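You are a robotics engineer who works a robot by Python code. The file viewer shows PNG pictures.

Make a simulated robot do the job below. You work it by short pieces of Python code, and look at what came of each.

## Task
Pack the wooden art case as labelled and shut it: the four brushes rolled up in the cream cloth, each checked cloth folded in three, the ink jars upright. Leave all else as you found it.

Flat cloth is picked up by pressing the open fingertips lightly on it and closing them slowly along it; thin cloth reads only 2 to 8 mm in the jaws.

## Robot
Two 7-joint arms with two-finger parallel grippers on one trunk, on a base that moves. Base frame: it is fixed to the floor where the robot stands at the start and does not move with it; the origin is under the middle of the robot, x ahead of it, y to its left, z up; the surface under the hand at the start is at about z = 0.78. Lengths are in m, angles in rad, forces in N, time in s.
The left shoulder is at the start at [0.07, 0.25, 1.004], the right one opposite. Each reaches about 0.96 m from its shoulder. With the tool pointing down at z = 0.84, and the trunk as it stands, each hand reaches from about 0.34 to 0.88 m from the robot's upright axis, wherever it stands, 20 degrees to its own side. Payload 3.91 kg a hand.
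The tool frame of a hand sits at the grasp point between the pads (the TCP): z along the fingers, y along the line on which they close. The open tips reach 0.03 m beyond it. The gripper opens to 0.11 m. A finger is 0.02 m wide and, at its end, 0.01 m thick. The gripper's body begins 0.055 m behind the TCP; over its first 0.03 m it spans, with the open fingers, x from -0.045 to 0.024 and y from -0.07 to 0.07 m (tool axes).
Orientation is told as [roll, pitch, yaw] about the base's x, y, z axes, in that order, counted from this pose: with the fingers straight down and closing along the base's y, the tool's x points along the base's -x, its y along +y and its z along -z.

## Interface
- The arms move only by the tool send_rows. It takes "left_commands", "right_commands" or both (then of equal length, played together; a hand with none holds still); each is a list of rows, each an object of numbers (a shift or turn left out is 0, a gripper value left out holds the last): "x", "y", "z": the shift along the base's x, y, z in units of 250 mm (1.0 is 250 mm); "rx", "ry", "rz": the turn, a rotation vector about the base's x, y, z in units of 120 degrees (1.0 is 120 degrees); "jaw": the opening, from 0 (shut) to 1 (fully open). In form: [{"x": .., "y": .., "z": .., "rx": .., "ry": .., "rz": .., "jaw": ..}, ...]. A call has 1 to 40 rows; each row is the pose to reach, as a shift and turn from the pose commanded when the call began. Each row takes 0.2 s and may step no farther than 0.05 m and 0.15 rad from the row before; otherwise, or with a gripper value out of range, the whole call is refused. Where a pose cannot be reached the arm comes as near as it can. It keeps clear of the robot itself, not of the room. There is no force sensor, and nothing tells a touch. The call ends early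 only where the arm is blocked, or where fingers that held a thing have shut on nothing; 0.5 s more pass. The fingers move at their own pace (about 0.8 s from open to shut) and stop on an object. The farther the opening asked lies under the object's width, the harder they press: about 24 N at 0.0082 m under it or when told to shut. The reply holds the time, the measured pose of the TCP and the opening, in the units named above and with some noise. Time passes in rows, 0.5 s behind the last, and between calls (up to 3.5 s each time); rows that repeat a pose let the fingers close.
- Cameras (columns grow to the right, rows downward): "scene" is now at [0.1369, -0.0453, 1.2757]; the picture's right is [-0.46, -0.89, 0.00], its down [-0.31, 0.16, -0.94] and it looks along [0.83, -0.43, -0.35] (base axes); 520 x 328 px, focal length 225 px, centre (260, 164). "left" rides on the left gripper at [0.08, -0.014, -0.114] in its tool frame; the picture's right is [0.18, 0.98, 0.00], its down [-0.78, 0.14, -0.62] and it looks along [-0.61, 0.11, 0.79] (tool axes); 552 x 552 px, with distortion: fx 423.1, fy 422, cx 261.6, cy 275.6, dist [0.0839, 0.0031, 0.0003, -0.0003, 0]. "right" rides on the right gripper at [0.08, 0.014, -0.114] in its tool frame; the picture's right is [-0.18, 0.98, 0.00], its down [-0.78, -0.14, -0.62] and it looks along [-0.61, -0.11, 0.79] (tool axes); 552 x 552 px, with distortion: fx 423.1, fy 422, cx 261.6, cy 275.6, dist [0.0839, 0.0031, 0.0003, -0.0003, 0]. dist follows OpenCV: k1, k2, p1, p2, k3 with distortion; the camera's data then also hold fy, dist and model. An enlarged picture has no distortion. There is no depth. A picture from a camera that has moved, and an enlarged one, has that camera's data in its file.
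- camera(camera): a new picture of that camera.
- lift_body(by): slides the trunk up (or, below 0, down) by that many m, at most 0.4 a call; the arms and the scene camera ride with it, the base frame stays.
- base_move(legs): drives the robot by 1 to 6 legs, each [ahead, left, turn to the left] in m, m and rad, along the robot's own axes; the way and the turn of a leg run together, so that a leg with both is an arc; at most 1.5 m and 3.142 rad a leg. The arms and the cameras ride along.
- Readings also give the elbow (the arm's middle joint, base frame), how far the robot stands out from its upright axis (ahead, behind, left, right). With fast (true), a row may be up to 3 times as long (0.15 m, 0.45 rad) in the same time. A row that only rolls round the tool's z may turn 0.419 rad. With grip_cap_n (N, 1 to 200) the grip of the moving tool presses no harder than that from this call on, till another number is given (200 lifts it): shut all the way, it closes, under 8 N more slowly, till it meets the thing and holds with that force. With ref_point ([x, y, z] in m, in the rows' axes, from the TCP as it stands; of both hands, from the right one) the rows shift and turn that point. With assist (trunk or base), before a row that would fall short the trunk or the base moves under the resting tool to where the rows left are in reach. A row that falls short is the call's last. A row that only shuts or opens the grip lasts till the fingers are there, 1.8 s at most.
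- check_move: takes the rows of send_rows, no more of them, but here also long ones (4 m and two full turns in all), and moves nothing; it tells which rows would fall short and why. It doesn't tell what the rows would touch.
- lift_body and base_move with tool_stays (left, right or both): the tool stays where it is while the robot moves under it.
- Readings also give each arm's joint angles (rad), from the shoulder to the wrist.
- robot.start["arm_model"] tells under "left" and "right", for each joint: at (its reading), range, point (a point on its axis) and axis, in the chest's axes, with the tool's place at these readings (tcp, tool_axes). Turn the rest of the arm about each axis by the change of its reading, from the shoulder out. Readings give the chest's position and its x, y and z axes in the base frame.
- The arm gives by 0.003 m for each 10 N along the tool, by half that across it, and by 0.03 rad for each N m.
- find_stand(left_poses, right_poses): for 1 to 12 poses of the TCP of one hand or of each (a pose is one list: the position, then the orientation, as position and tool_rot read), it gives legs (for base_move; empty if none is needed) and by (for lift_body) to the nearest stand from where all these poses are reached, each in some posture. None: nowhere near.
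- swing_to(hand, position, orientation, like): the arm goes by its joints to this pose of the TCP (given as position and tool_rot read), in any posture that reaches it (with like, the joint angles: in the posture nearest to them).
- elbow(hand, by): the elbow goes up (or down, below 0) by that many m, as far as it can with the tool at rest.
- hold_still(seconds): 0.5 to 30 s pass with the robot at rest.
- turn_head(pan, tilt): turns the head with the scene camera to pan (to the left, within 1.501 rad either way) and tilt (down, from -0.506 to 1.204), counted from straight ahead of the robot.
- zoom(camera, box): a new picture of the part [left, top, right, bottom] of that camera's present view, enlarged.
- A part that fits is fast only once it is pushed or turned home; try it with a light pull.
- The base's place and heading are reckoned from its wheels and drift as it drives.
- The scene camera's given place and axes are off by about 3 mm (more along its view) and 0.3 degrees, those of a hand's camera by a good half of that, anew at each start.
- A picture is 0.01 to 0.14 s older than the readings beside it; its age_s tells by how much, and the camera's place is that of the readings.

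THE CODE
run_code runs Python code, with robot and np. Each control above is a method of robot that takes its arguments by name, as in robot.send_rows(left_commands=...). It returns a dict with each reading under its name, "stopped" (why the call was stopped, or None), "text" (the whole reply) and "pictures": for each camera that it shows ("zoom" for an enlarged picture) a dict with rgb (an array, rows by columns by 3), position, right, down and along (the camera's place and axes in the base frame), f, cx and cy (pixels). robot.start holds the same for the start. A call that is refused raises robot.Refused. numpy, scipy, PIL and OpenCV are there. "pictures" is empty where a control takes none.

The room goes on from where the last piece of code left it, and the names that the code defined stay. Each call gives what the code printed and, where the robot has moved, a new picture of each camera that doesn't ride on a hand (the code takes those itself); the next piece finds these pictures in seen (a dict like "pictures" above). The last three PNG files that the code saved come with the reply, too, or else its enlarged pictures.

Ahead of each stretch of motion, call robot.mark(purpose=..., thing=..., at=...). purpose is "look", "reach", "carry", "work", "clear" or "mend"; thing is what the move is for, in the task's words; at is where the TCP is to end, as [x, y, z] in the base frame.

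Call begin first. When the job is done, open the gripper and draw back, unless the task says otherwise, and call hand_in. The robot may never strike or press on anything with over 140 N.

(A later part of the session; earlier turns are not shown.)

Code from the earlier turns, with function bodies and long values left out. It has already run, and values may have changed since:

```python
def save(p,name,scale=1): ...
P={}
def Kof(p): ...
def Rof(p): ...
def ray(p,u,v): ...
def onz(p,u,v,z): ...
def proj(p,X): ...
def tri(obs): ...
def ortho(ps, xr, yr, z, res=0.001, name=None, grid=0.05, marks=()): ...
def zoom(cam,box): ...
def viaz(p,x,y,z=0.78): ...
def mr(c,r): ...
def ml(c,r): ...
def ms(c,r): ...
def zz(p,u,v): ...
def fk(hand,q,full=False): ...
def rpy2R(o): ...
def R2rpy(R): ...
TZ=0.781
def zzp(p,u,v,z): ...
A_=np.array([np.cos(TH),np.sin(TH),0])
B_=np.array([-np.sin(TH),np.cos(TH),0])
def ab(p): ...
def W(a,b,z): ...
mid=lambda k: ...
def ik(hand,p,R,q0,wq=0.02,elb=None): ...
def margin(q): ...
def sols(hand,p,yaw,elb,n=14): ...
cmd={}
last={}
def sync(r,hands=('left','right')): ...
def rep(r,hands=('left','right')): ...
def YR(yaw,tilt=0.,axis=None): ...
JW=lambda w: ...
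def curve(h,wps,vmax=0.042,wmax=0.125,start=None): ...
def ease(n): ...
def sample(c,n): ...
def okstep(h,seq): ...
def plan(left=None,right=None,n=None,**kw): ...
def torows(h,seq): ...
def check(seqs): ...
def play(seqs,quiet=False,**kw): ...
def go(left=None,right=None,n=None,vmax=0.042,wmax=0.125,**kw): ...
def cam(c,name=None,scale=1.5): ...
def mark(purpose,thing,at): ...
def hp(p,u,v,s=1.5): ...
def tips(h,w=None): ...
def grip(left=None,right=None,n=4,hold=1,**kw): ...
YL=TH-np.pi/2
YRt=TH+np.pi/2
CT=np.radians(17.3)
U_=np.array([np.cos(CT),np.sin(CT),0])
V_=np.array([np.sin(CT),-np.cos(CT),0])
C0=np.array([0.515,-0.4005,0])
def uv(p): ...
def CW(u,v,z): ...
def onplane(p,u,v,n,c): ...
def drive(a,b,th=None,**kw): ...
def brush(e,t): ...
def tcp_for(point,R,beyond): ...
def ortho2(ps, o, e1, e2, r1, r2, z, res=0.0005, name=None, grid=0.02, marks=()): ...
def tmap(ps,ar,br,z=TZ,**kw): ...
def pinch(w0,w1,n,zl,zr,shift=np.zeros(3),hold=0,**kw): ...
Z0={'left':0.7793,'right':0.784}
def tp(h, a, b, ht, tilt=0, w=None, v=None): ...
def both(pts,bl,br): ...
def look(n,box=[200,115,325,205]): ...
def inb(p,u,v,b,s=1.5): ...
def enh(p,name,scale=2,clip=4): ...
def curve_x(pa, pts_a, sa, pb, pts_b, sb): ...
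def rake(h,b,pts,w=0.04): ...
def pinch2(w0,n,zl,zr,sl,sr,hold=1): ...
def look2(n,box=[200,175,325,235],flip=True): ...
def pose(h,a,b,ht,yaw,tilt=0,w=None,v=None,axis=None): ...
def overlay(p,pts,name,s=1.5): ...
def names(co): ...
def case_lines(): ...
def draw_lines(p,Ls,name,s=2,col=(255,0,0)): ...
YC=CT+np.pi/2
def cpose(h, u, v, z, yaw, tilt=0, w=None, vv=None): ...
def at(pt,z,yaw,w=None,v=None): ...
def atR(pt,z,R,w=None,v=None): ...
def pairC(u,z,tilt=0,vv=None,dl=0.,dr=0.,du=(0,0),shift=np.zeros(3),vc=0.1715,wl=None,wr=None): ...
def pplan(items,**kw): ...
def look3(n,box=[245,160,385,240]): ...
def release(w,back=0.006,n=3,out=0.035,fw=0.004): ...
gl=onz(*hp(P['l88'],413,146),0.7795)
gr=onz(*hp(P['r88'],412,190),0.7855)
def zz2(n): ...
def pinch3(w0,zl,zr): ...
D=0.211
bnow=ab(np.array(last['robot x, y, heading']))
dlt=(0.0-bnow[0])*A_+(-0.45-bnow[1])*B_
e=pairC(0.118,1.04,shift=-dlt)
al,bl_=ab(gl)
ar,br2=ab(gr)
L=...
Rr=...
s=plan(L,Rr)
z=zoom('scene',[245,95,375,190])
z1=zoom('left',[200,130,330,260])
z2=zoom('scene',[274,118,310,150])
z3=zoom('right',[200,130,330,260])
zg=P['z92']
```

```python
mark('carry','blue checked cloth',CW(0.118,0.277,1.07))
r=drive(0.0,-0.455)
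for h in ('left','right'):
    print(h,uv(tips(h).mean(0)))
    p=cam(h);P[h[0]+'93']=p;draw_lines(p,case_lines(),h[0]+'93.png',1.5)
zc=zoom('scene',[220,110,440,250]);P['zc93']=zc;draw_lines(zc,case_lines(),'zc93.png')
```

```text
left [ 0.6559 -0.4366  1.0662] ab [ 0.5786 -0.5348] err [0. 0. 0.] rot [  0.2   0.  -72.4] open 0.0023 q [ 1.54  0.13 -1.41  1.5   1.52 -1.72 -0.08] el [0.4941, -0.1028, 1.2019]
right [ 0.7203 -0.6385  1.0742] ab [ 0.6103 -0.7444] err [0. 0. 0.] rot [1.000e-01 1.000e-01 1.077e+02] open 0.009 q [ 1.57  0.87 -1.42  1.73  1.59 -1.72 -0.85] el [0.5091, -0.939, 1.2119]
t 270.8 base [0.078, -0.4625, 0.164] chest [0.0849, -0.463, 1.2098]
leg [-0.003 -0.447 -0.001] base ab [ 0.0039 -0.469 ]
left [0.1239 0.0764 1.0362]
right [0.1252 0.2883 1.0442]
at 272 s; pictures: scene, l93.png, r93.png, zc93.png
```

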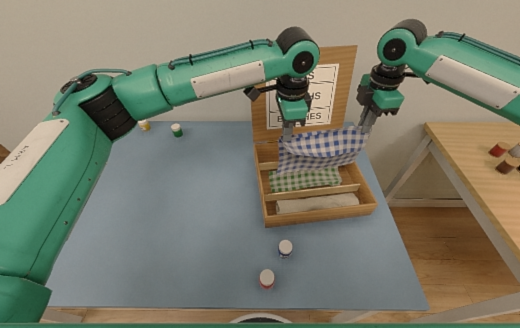

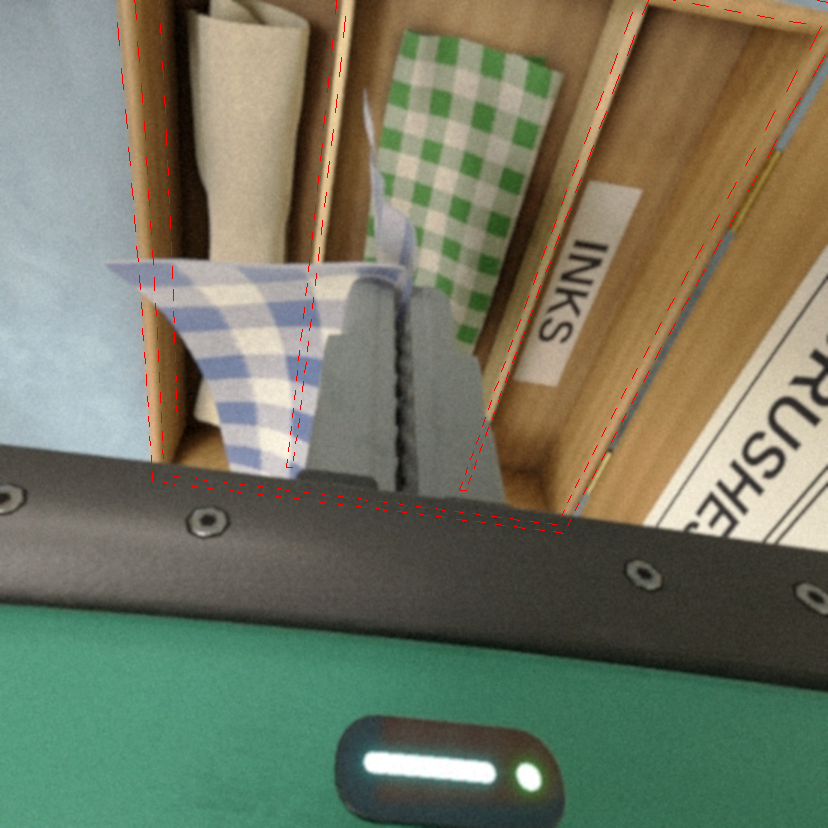

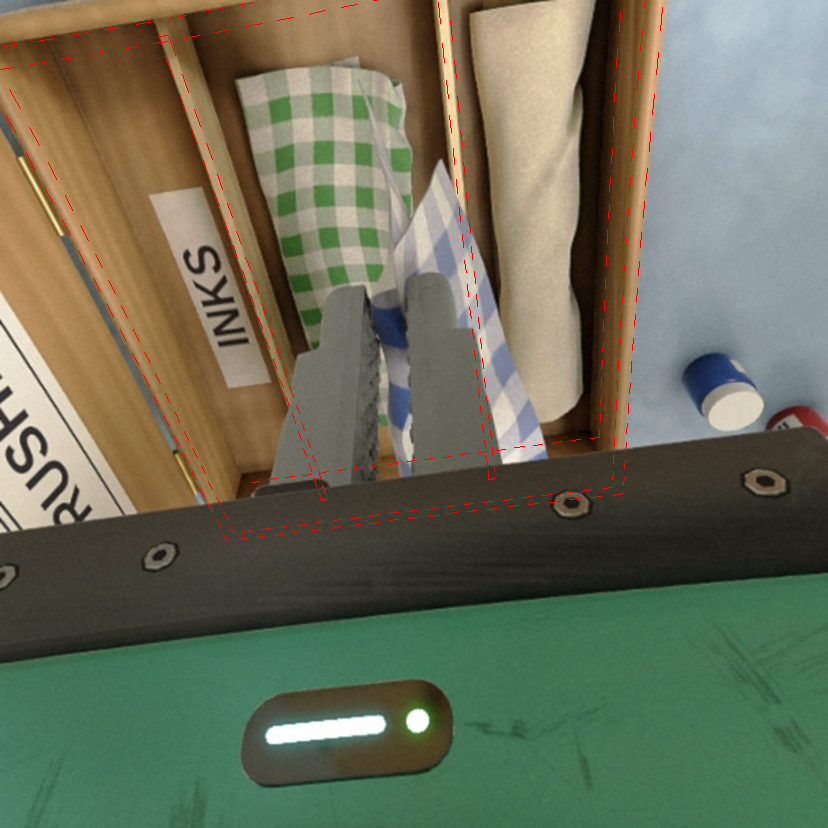

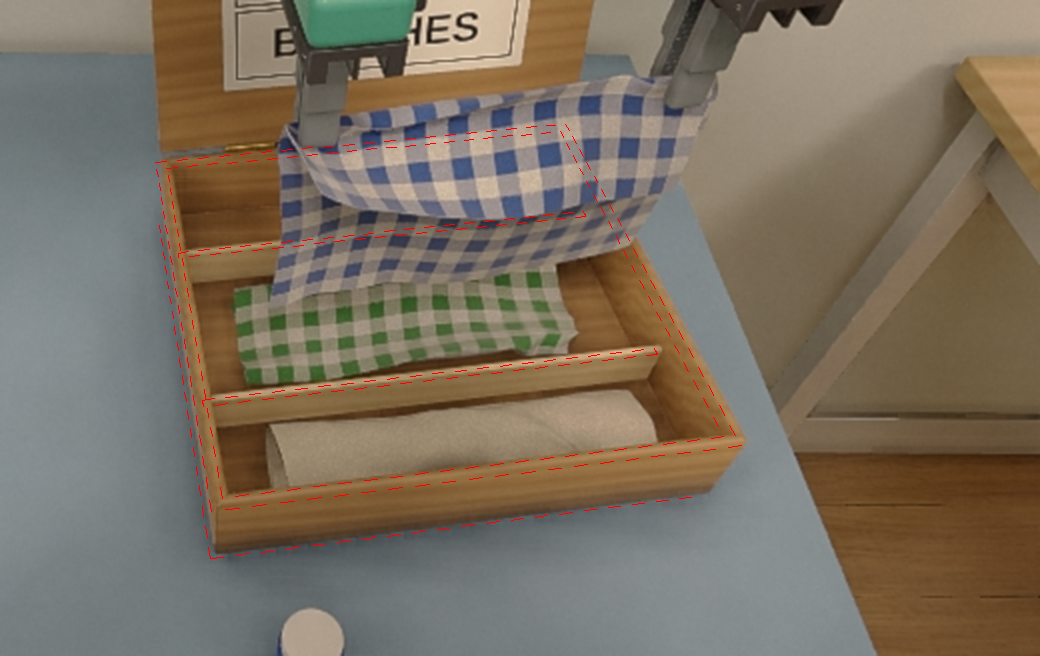

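```python
from scipy import optimize, ndimage
CREF=(C0.copy(),float(CT),P['zc83'])
def _cw(C,th,uvz):
    U=np.array([np.cos(th),np.sin(th),0]);V=np.array([np.sin(th),-np.cos(th),0])
    return C+uvz[:,:1]*U+uvz[:,1:2]*V+uvz[:,2:]*np.array([0,0,1.])
def _samp(img,p,X):
    q=proj(p,X);return np.stack([ndimage.map_coordinates(img[...,k],[q[:,1],q[:,0]],order=1,mode='nearest') for k in range(3)],1)
def register_case(p,apply=True):
    global C0,CT,U_,V_,YC
    g=[(0,v,z) for v in np.arange(-0.02,0.365,0.004) for z in np.arange(0.765,0.85,0.003)]
    g+=[(u,v,0.847) for u in np.arange(0.0,0.09,0.003) for v in list(np.arange(-0.02,0.02,0.002))+list(np.arange(0.325,0.365,0.002))]
    g+=[(u,v,0.847) for u in np.arange(0.09,0.30,0.004) for v in np.arange(-0.02,0.016,0.002)]
    g=np.array(g,float);x=np.zeros(3)
    for sg in (3,1):
        A=ndimage.gaussian_filter(CREF[2]['rgb'].astype(float),(sg,sg,0));Bq=ndimage.gaussian_filter(p['rgb'].astype(float),(sg,sg,0))
        ref=_samp(A,CREF[2],_cw(CREF[0],CREF[1],g));ref=(ref-ref.mean(0))/ref.std()
        def res(x):
            c=_samp(Bq,p,_cw(C0+[x[0]/1e3,x[1]/1e3,0],CT+x[2]/300,g));return (((c-c.mean(0))/c.std())-ref).ravel()
        o=optimize.least_squares(res,x,diff_step=None,loss='soft_l1',f_scale=0.2,x_scale=1.0,jac=lambda x:np.stack([(res(x+e*0.3)-res(x-e*0.3))/0.6 for e in np.eye(3)],1));x=o.x
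    print('case shift mm',np.round(x[:2],1),'deg',round(np.degrees(x[2]/300),2),'rms',round(float(np.sqrt(np.mean(o.fun**2))),3))
    if apply:
        C0=C0+[x[0]/1e3,x[1]/1e3,0];CT=CT+x[2]/300;U_=np.array([np.cos(CT),np.sin(CT),0]);V_=np.array([np.sin(CT),-np.cos(CT),0]);YC=CT+np.pi/2
register_case(P['zc93'])
draw_lines(P['zc93'],case_lines(),'zc93.png');draw_lines(P['l93'],case_lines(),'l93.png',1.5)
for h in ('left','right'): print(h,uv(tips(h).mean(0)))
```

```text
case shift mm [ 6.3 -3.9] deg -0.12 rms 0.111
left [0.1193 0.0705 1.0362]
right [0.121  0.2825 1.0442]
at 272 s; pictures: zc93.png, l93.png
```

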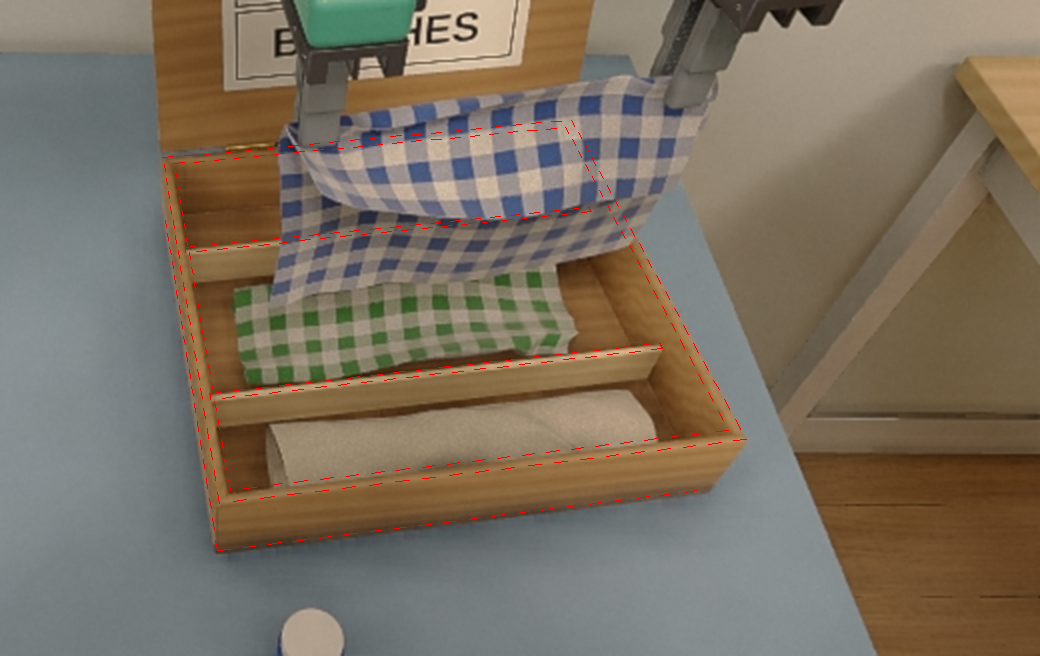

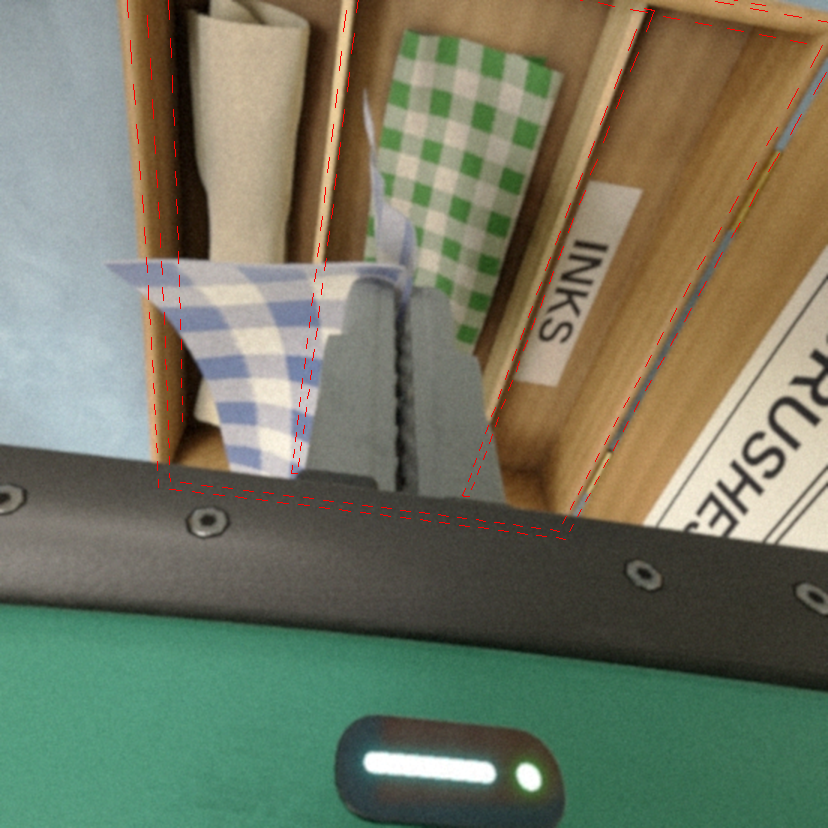

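```python
it=[pairC(0.119,0.985,0,0.025,du=(0.011,-0.005)),pairC(0.121,0.953,0,0.018,du=(0.012,-0.006)),pairC(0.143,0.932,4,0.017,du=(0.009,-0.004)),pairC(0.175,0.901,24,0.017,du=(0.004,-0.001)),pairC(0.203,0.874,52,0.017,du=(0,0.002))]
s=pplan(it);c=check(s)
```

```text
15 rows: every row is in reach
at 272 s; pictures: scene
```

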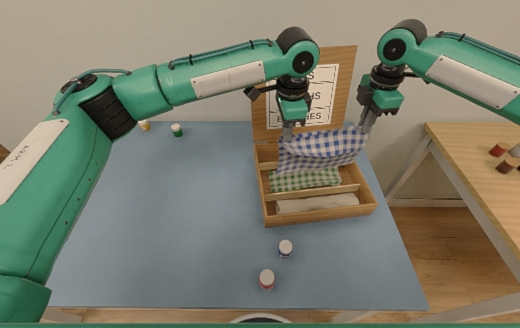

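```python
it=[pairC(0.119,0.985,0,0.025,du=(0.011,-0.005)),pairC(0.121,0.953,0,0.018,du=(0.012,-0.006)),pairC(0.143,0.932,4,0.017,du=(0.009,-0.004)),pairC(0.171,0.900,24,0.017,du=(0.004,-0.001)),pairC(0.194,0.872,52,0.017,du=(0,0.002))]
s=pplan(it)
mark('work','blue checked cloth',it[-1][1][0])
play(s)
look3(94,[240,145,380,225])
```

```text
left [ 0.7032 -0.4157  0.8872] ab [ 0.6286 -0.5217] err [-0.3  1.5  0.2] rot [ 51.9   0.  -73. ] open 0.0023 q [ 1.38  0.1  -1.9   1.64  0.45 -1.49  0.35] el [0.4891, -0.115, 1.1279]
right [ 0.7678 -0.6173  0.895 ] ab [ 0.6605 -0.731 ] err [0.1 0.9 0. ] rot [-52.    0.  107.2] open 0.009 q [ 1.06  0.99 -1.46  1.92  0.33 -0.87 -0.34] el [0.4492, -0.98, 1.0941]
t 275.5 base [0.078, -0.4624, 0.164] chest [0.0845, -0.4626, 1.2092]
at 276 s; pictures: scene, l94.png, r94.png, z94.png
```

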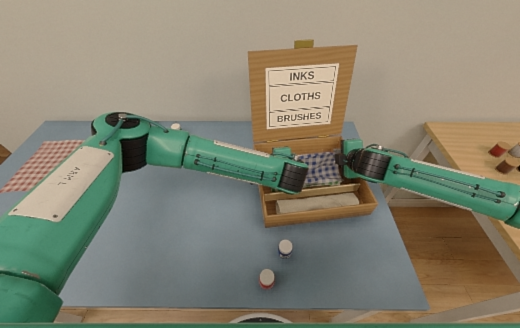

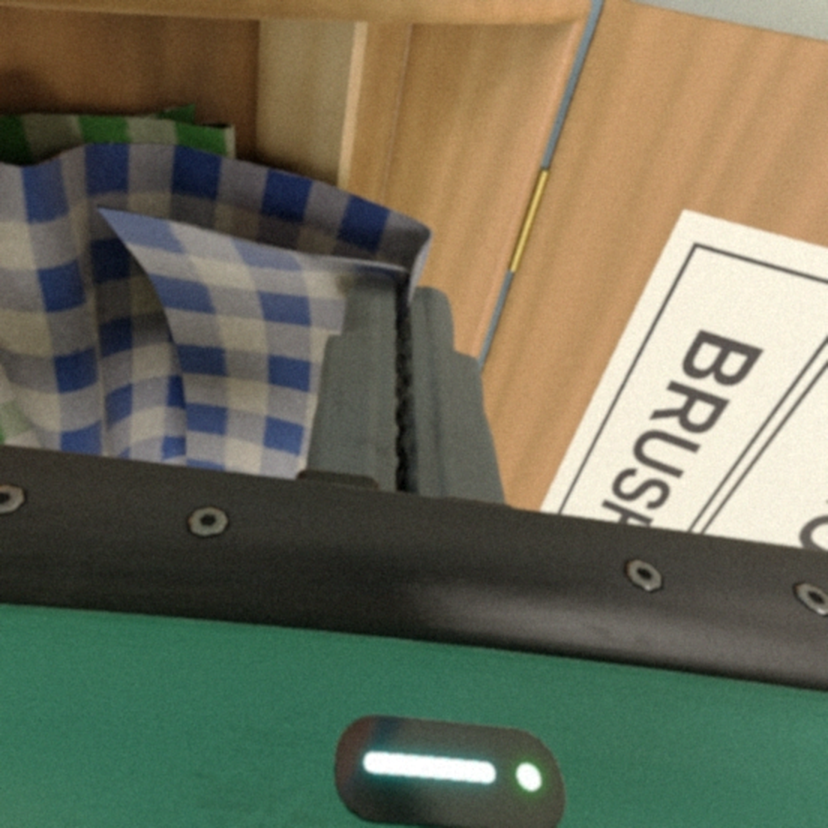

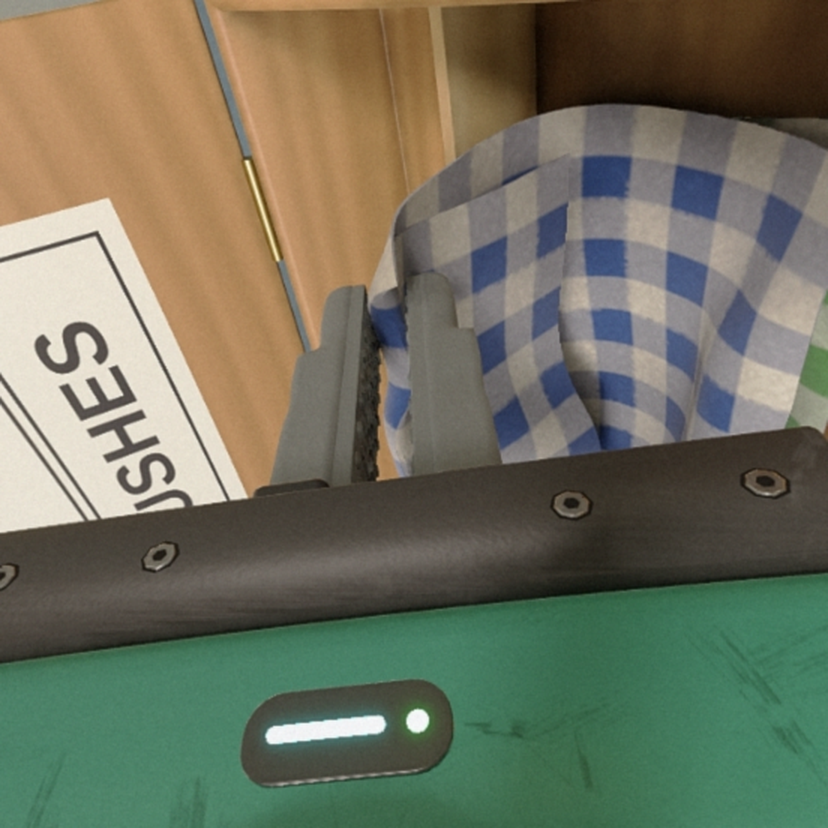

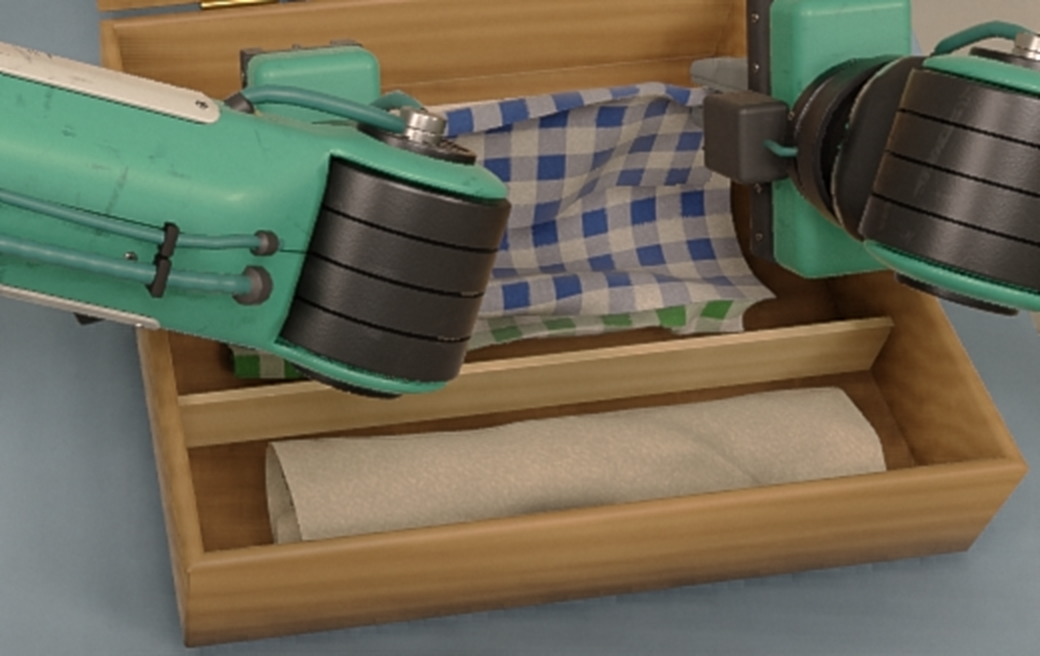

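```python
z1=zoom('left',[0,40,300,340]);P['zl94']=z1;save(z1,'zl94.png',1.8)
z2=zoom('right',[240,40,552,352]);P['zr94']=z2;save(z2,'zr94.png',1.8)
z3=zoom('scene',[295,148,355,198]);P['zs94']=z3;save(z3,'zs94.png',2)
for q in [(772,298),(715,272),(650,308),(560,305),(490,318)]: print(q,uv(zzp(P['z94'],*q,0.803)))
```

```text
(772, 298) [0.1248 0.2964 0.803 ]
(715, 272) [0.1432 0.2752 0.803 ]
(650, 308) [0.1267 0.2374 0.803 ]
(560, 305) [0.134 0.196 0.803]
(490, 318) [0.131  0.1614 0.803 ]
at 276 s; pictures: zl94.png, zr94.png, zs94.png
```

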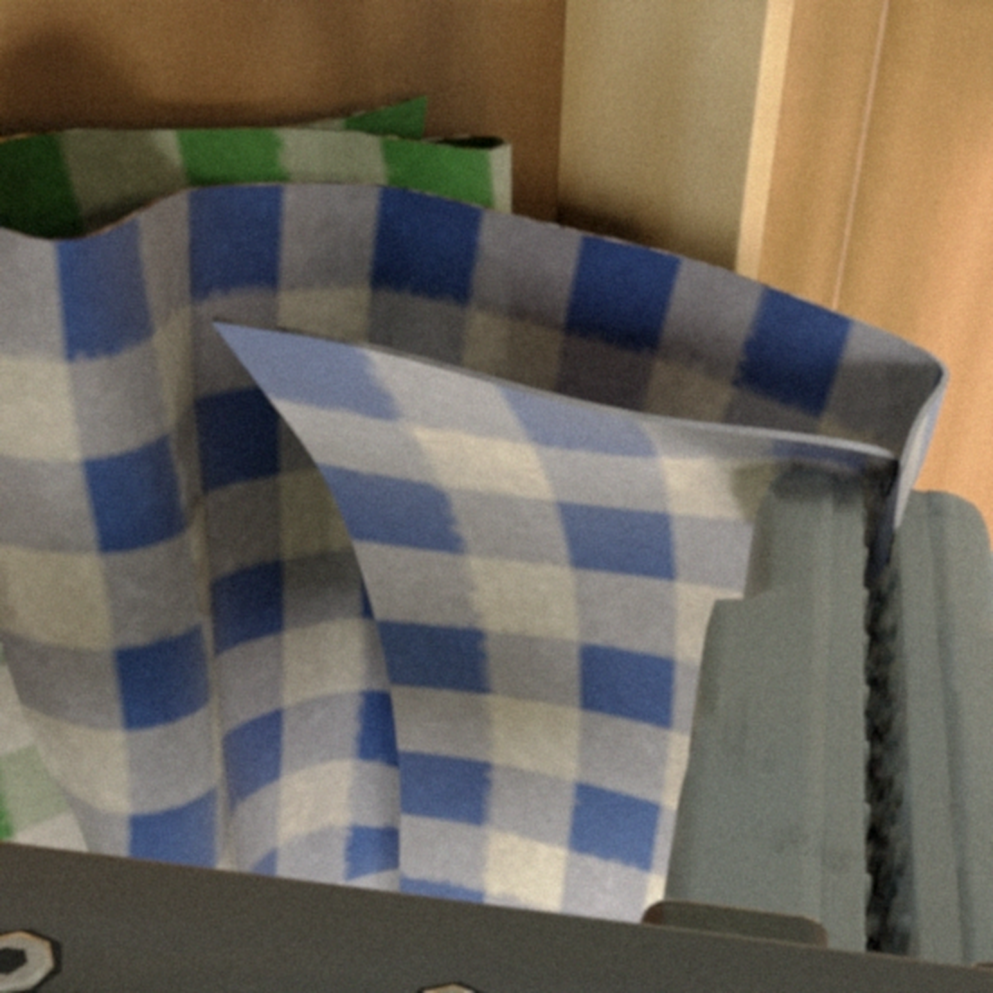

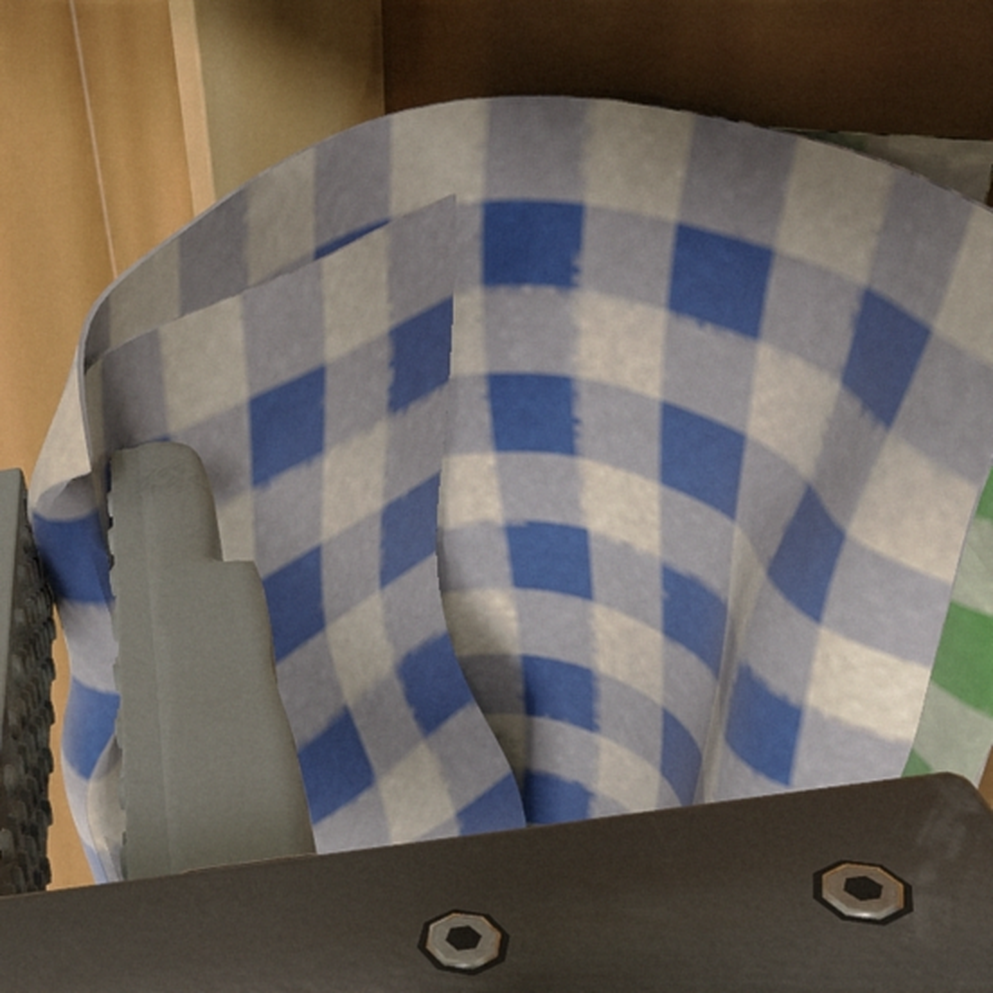

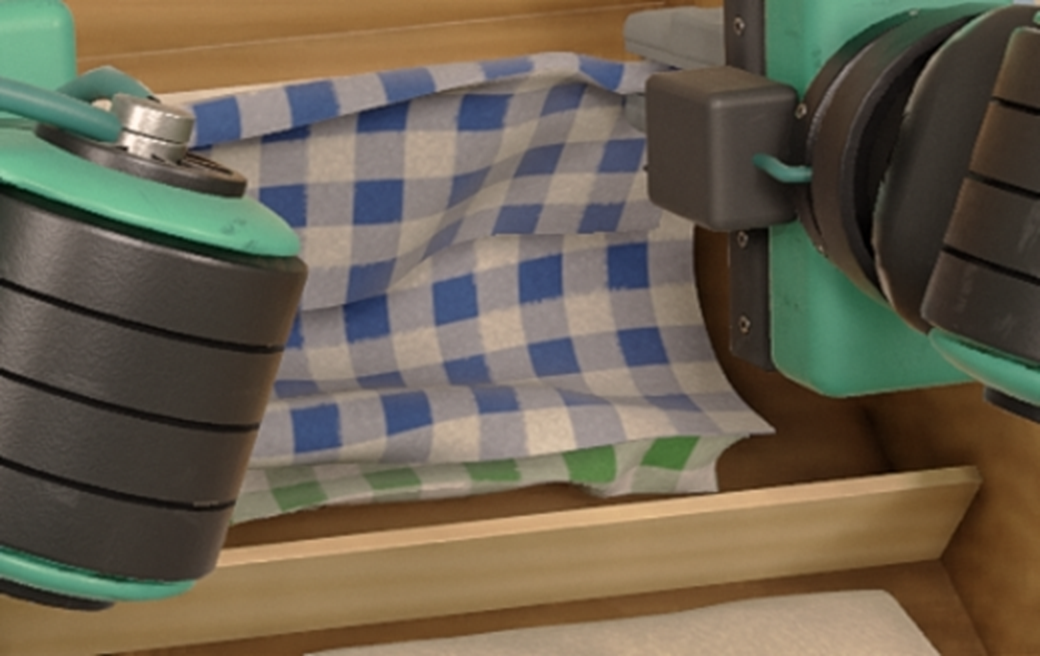

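```python
def chain(p,pix,s_,h,v0,sv=0.004,L=0.0129,zmin=None):
    ds=[ray(*hp(p,u,v,s_)) for u,v in pix];c=p['position'];dz=Z0[h]-TZ
    t0=np.array([((v0-(c-C0)@V_)/(d@V_)) for d in ds])
    def X(t): return np.array([c+d*k for d,k in zip(ds,t)])
    def res(t):
        x=X(t);r=list((np.linalg.norm(np.diff(x,axis=0),axis=1)-L)/0.0006)+list(((x-C0)@V_-v0)/sv)+list(np.linalg.norm(np.diff(x,2,axis=0),axis=1)/0.01)
        return np.array(r)
    o=optimize.least_squares(res,t0);x=X(o.x)
    for q in x: print('  ',np.round(uv(q-[0,0,dz]),3))
    return x
print('tips L',uv(tips('left').mean(0)-[0,0,Z0['left']-TZ]),'R',uv(tips('right').mean(0)-[0,0,Z0['right']-TZ]))
print('L long');chain(P['zl94'],[(58,238),(137,214),(190,191),(283,183),(383,186),(484,208),(583,237),(682,259),(764,286),(851,320),(935,355)],1.8,'left',0.046)
print('L flap');chain(P['zl94'],[(212,322),(367,350),(503,383),(640,415),(770,430),(893,456)],1.8,'left',0.043)
print('R long');chain(P['zr94'],[(973,204),(892,167),(797,137),(695,112),(590,99),(490,96),(391,113),(316,145),(247,185),(180,232),(112,283)],1.8,'right',0.302)
print('R flap');x=chain(P['zr94'],[(456,194),(388,221),(318,260),(243,293),(160,326),(85,368)],1.8,'right',0.298)
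```

```text
tips L [0.1941 0.0646 0.8722] R [0.1963 0.2762 0.872 ]
L long
   [0.142 0.043 0.806]
   [0.153 0.044 0.8  ]
   [0.164 0.045 0.793]
   [0.176 0.046 0.792]
   [0.189 0.047 0.794]
   [0.196 0.047 0.805]
   [0.202 0.048 0.816]
   [0.208 0.048 0.828]
   [0.208 0.047 0.841]
   [0.21  0.046 0.854]
   [0.209 0.046 0.867]
L flap
   [0.141 0.041 0.833]
   [0.151 0.043 0.842]
   [0.158 0.043 0.852]
   [0.165 0.044 0.863]
   [0.175 0.045 0.87 ]
   [0.179 0.043 0.883]
R long
   [0.136 0.299 0.8  ]
   [0.147 0.3   0.793]
   [0.159 0.301 0.79 ]
   [0.172 0.302 0.79 ]
   [0.185 0.304 0.793]
   [0.198 0.304 0.796]
   [0.206 0.304 0.806]
   [0.207 0.304 0.819]
   [0.206 0.303 0.832]
   [0.205 0.302 0.844]
   [0.203 0.301 0.857]
R flap
   [0.193 0.296 0.808]
   [0.193 0.297 0.821]
   [0.192 0.297 0.834]
   [0.192 0.298 0.847]
   [0.191 0.299 0.86 ]
   [0.189 0.3   0.872]
at 276 s; pictures: none, as the robot has not moved
```

```python
def onv(p,u,v,s_,v0,h=None):
    d=ray(*hp(p,u,v,s_));c=p['position'];X=c+d*((v0-(c-C0)@V_)/(d@V_));return np.round(uv(X-[0,0,(Z0[h]-TZ) if h else 0]),3)
for k,q in zip((0,1,2,3,4,5,6,7,8),[(212,322),(272,400),(318,467),(350,538),(375,620),(391,690),(400,755),(401,815),(400,878)]):
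    print('L',k,[onv(P['zl94'],*q,1.8,v0+k*0.0122,'left') for v0 in (0.04,0.047)])
for k,q in zip((0,1,2,3,4,5,6,7,8),[(456,194),(453,297),(449,378),(440,470),(437,545),(447,632),(470,700),(508,773),(527,825)]):
    print('R',k,[onv(P['zr94'],*q,1.8,v0-k*0.0122,'right') for v0 in (0.298,)])
X,res=tri([hp(P['zr94'],508,773,1.8),zz(P['zs94'],345,305)]);print(uv(X),res)
```

```text
L 0 [array([0.139, 0.04 , 0.836]), array([0.148, 0.047, 0.821])]
L 1 [array([0.148, 0.052, 0.829]), array([0.156, 0.059, 0.817])]
L 2 [array([0.157, 0.064, 0.824]), array([0.165, 0.071, 0.812])]
L 3 [array([0.163, 0.077, 0.82 ]), array([0.17 , 0.084, 0.811])]
L 4 [array([0.165, 0.089, 0.821]), array([0.172, 0.096, 0.812])]
L 5 [array([0.168, 0.101, 0.821]), array([0.174, 0.108, 0.813])]
L 6 [array([0.17 , 0.113, 0.82 ]), array([0.175, 0.12 , 0.813])]
L 7 [array([0.17 , 0.125, 0.819]), array([0.175, 0.132, 0.812])]
L 8 [array([0.17 , 0.138, 0.818]), array([0.174, 0.145, 0.812])]
R 0 [array([0.19 , 0.298, 0.812])]
R 1 [array([0.189, 0.286, 0.814])]
R 2 [array([0.191, 0.274, 0.813])]
R 3 [array([0.19 , 0.261, 0.816])]
R 4 [array([0.191, 0.249, 0.816])]
R 5 [array([0.187, 0.237, 0.819])]
R 6 [array([0.184, 0.225, 0.817])]
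R 7 [array([0.178, 0.213, 0.816])]
R 8 [array([0.177, 0.2  , 0.813])]
[0.1863 0.1973 0.8039] [0.0037 0.0037]
at 276 s; pictures: none, as the robot has not moved
```

```python
def pairX(l,r,vv=0.012,vc=0.1715):
    return (cpose('left',l[0],vc-D/2,l[1],CT-np.pi/2,l[2],None,vv),cpose('right',r[0],vc+D/2,r[1],CT+np.pi/2,r[2],None,vv))
it=[pairX((0.212,0.868,60),(0.203,0.869,52),0.008),pairX((0.221,0.856,60),(0.206,0.862,50),0.008)]
s=pplan(it);c=robot.check_move(**{h+'_commands':torows(h,q) for h,q in s.items()});print(c['text'][:300])
if 'every row' in c['text']:
    play(s)
    z1=zoom('left',[0,40,300,340]);P['zl95']=z1;save(z1,'zl95.png',1.8)
    z2=zoom('right',[240,40,552,352]);P['zr95']=z2;save(z2,'zr95.png',1.8)
    z3=zoom('scene',[295,148,355,198]);P['zs95']=z3;save(z3,'zs95.png',2)
```

```text
every row is in reach
left [ 0.7264 -0.4089  0.8669] ab [ 0.6526 -0.5186] err [-0.7  1.  -0.6] rot [ 60.   -0.1 -73. ] open 0.0023 q [ 1.35  0.08 -1.96  1.55  0.29 -1.48  0.41] el [0.4878, -0.126, 1.1132]
right [ 0.7776 -0.6139  0.8855] ab [ 0.6707 -0.7292] err [-0.3  1.1 -0.3] rot [-49.9   0.2 107.3] open 0.009 q [ 1.09  0.96 -1.49  1.87  0.38 -0.86 -0.36] el [0.4589, -0.971, 1.0968]
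t 277.9 base [0.078, -0.4624, 0.164] chest [0.0847, -0.4624, 1.2097]
at 278 s; pictures: scene, zl95.png, zr95.png, zs95.png
```

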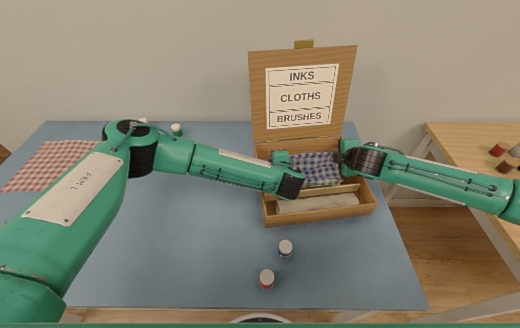

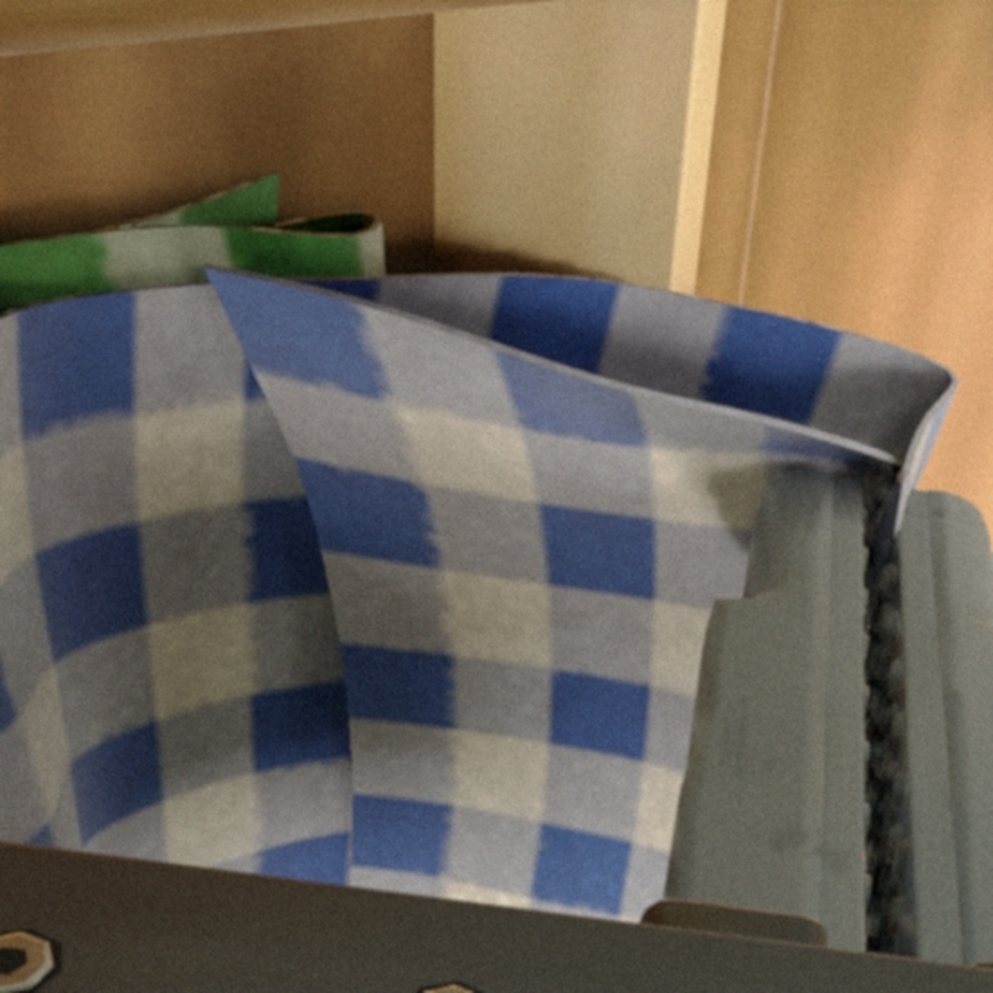

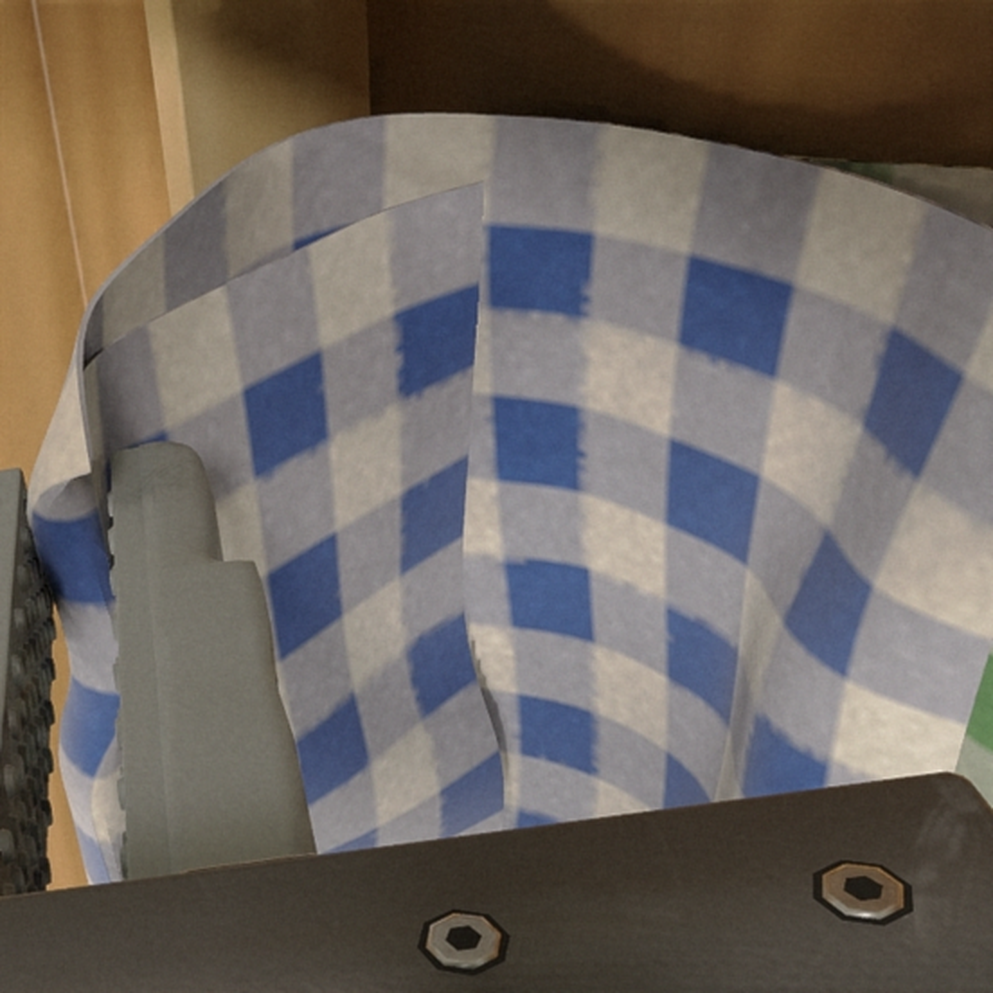

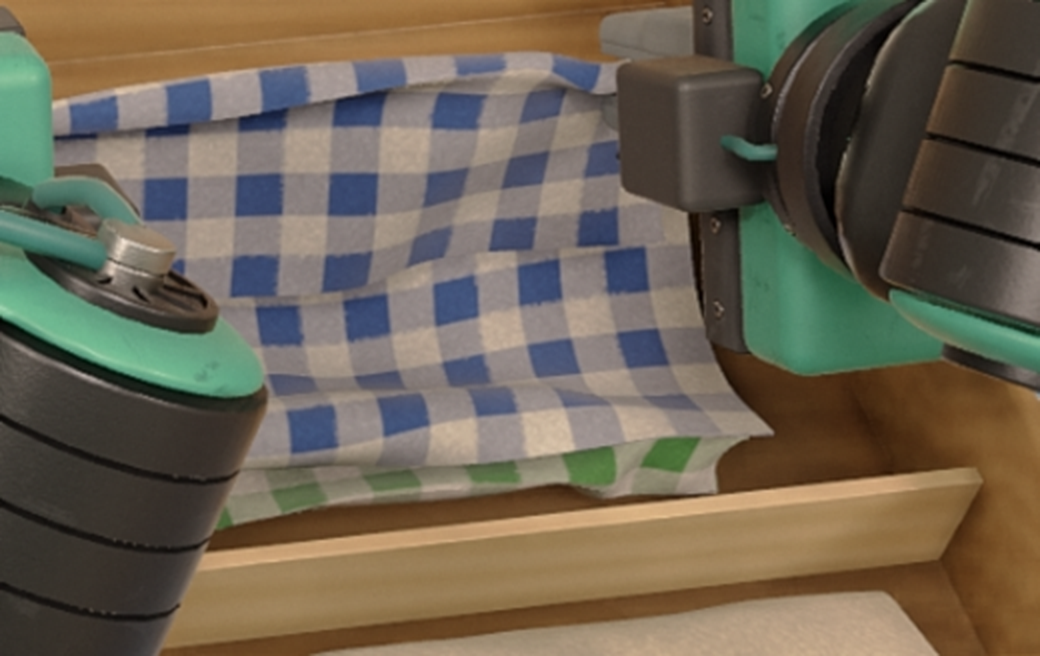

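```python
for k,q in zip((0,1,2,3,4,6,7),[(206,267),(258,375),(298,458),(323,551),(341,645),(353,795),(351,865)]):
    print('L',k,[onv(P['zl95'],*q,1.8,v0+k*0.0125,'left') for v0 in (0.04,0.046)])
for k,q in zip((0,1,3,5,7),[(484,182),(478,286),(467,460),(467,612),(500,750)]):
    print('R',k,[onv(P['zr95'],*q,1.8,v0-k*0.0124,'right') for v0 in (0.299,)])
print('L long');x=chain(P['zl95'],[(20,312),(134,294),(250,284),(380,280),(503,275),(620,284),(728,306),(840,331),(945,368)],1.8,'left',0.047)
print('R long');x=chain(P['zr95'],[(926,198),(818,168),(708,141),(600,123),(496,115),(386,115),(296,135),(228,180),(166,227),(106,285)],1.8,'right',0.303)
```

```text
L 0 [array([0.178, 0.04 , 0.803]), array([0.188, 0.046, 0.791])]
L 1 [array([0.184, 0.052, 0.802]), array([0.192, 0.058, 0.792])]
L 2 [array([0.19 , 0.065, 0.8  ]), array([0.198, 0.071, 0.791])]
L 3 [array([0.192, 0.078, 0.8  ]), array([0.199, 0.084, 0.792])]
L 4 [array([0.193, 0.09 , 0.802]), array([0.199, 0.096, 0.795])]
L 6 [array([0.194, 0.115, 0.801]), array([0.199, 0.121, 0.796])]
L 7 [array([0.193, 0.128, 0.801]), array([0.198, 0.134, 0.796])]
R 0 [array([0.195, 0.299, 0.801])]
R 1 [array([0.195, 0.287, 0.802])]
R 3 [array([0.196, 0.262, 0.802])]
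R 5 [array([0.196, 0.237, 0.803])]
R 7 [array([0.191, 0.212, 0.802])]
L long
   [0.166 0.045 0.792]
   [0.179 0.047 0.791]
   [0.192 0.048 0.793]
   [0.202 0.047 0.8  ]
   [0.212 0.046 0.809]
   [0.221 0.046 0.818]
   [0.226 0.045 0.83 ]
   [0.232 0.046 0.842]
   [0.237 0.048 0.853]
R long
   [0.147 0.3   0.794]
   [0.159 0.301 0.791]
   [0.172 0.303 0.79 ]
   [0.185 0.304 0.792]
   [0.198 0.305 0.794]
   [0.209 0.306 0.802]
   [0.213 0.307 0.814]
   [0.212 0.306 0.826]
   [0.21  0.305 0.839]
   [0.207 0.303 0.851]
at 278 s; pictures: none, as the robot has not moved
```

```python
it=[pairX((0.203,0.838,49),(0.188,0.844,44),0.012),pairX((0.178,0.823,39),(0.168,0.826,37),0.012),pairX((0.142,0.816,33),(0.142,0.815,33),0.012)]
s=pplan(it);c=robot.check_move(**{h+'_commands':torows(h,q) for h,q in s.items()});print(c['text'][:300])
if 'every row' in c['text']:
    mark('work','blue checked cloth',it[-1][1][0])
    play(s)
    z1=zoom('left',[160,70,390,300]);P['zl96']=z1;save(z1,'zl96.png',1.6)
    z2=zoom('right',[120,60,350,290]);P['zr96']=z2;save(z2,'zr96.png',1.6)
    z3=zoom('scene',[295,153,355,198]);P['zs96']=z3;save(z3,'zs96.png',2)
```

```text
every row is in reach
left [ 0.66   -0.4293  0.8378] ab [ 0.5838 -0.5283] err [-0.8  1.1  0.1] rot [ 33.    0.  -72.9] open 0.0023 q [ 1.31  0.12 -1.83  1.62  0.7  -1.42  0.26] el [0.4809, -0.1111, 1.103]
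right [ 0.7226 -0.6315  0.845 ] ab [ 0.6136 -0.7378] err [-0.5  0.4  0.3] rot [-3.290e+01 -1.000e-01  1.073e+02] open 0.009 q [ 1.12  0.98 -1.56  1.91  0.69 -0.97 -0.51] el [0.4561, -0.9782, 1.1068]
t 280.2 base [0.078, -0.4624, 0.164] chest [0.0843, -0.4625, 1.2105]
at 280 s; pictures: scene, zl96.png, zr96.png, zs96.png
```

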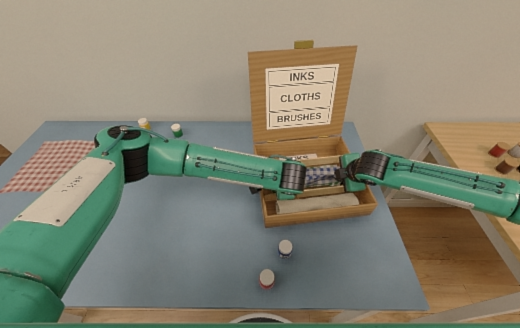

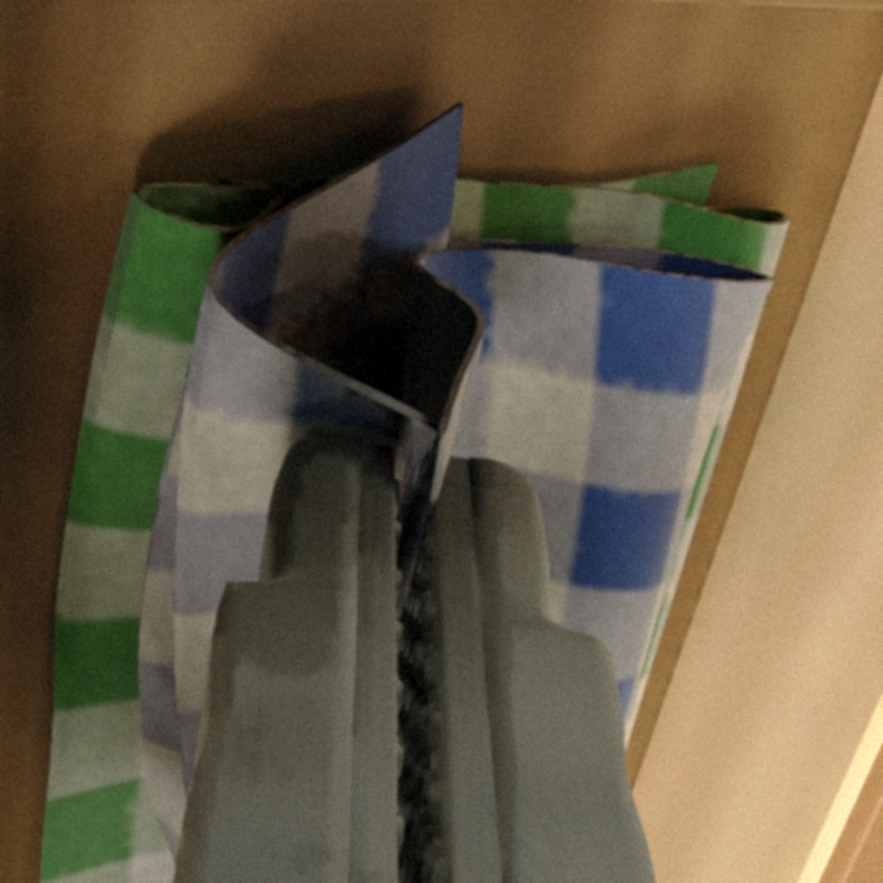

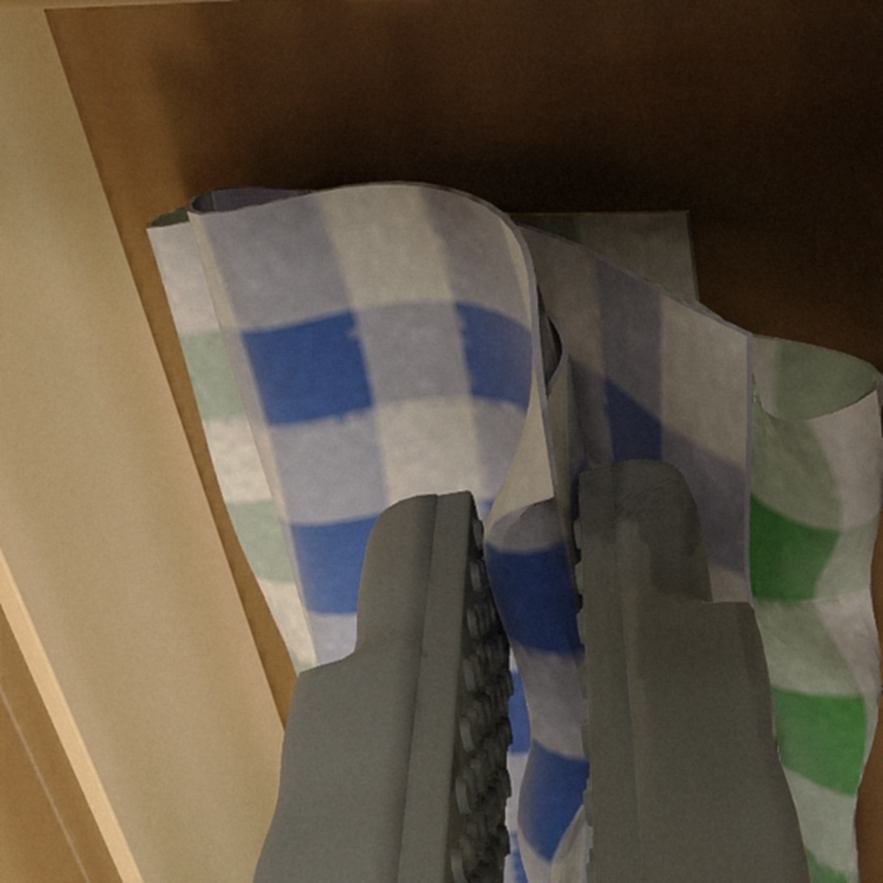

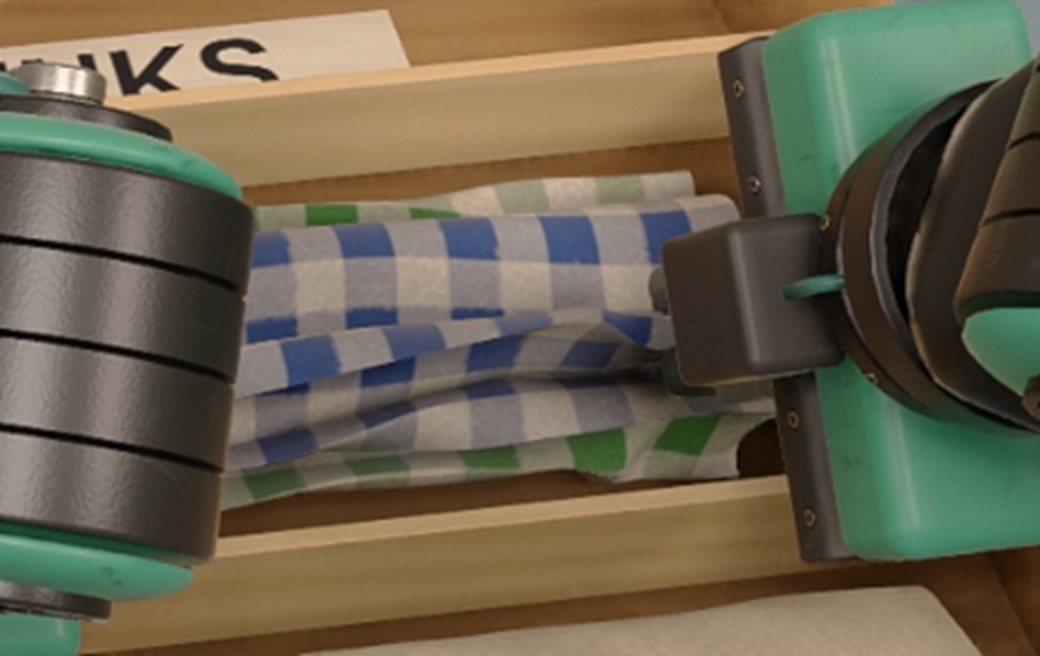

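```python
mark('mend','blue checked cloth',cmd['left'][0])
p_,R_,_=cmd['left'];play({'left':[(p_,R_,JW(w)) for w in (0.006,0.0105)]})
z1=zoom('left',[160,70,390,300]);P['zl97']=z1;save(z1,'zl97.png',1.6)
z3=zoom('scene',[295,153,355,198]);P['zs97']=z3;save(z3,'zs97.png',2)
```

```text
left [ 0.6598 -0.4291  0.8377] ab [ 0.5836 -0.5281] err [-1.   1.3  0. ] rot [ 32.9   0.1 -72.9] open 0.0106 q [ 1.31  0.12 -1.83  1.62  0.71 -1.42  0.26] el [0.4809, -0.1111, 1.103]
t 281.1 base [0.078, -0.4624, 0.164] chest [0.0843, -0.4625, 1.2105]
at 281 s; pictures: scene, zl97.png, zs97.png
```

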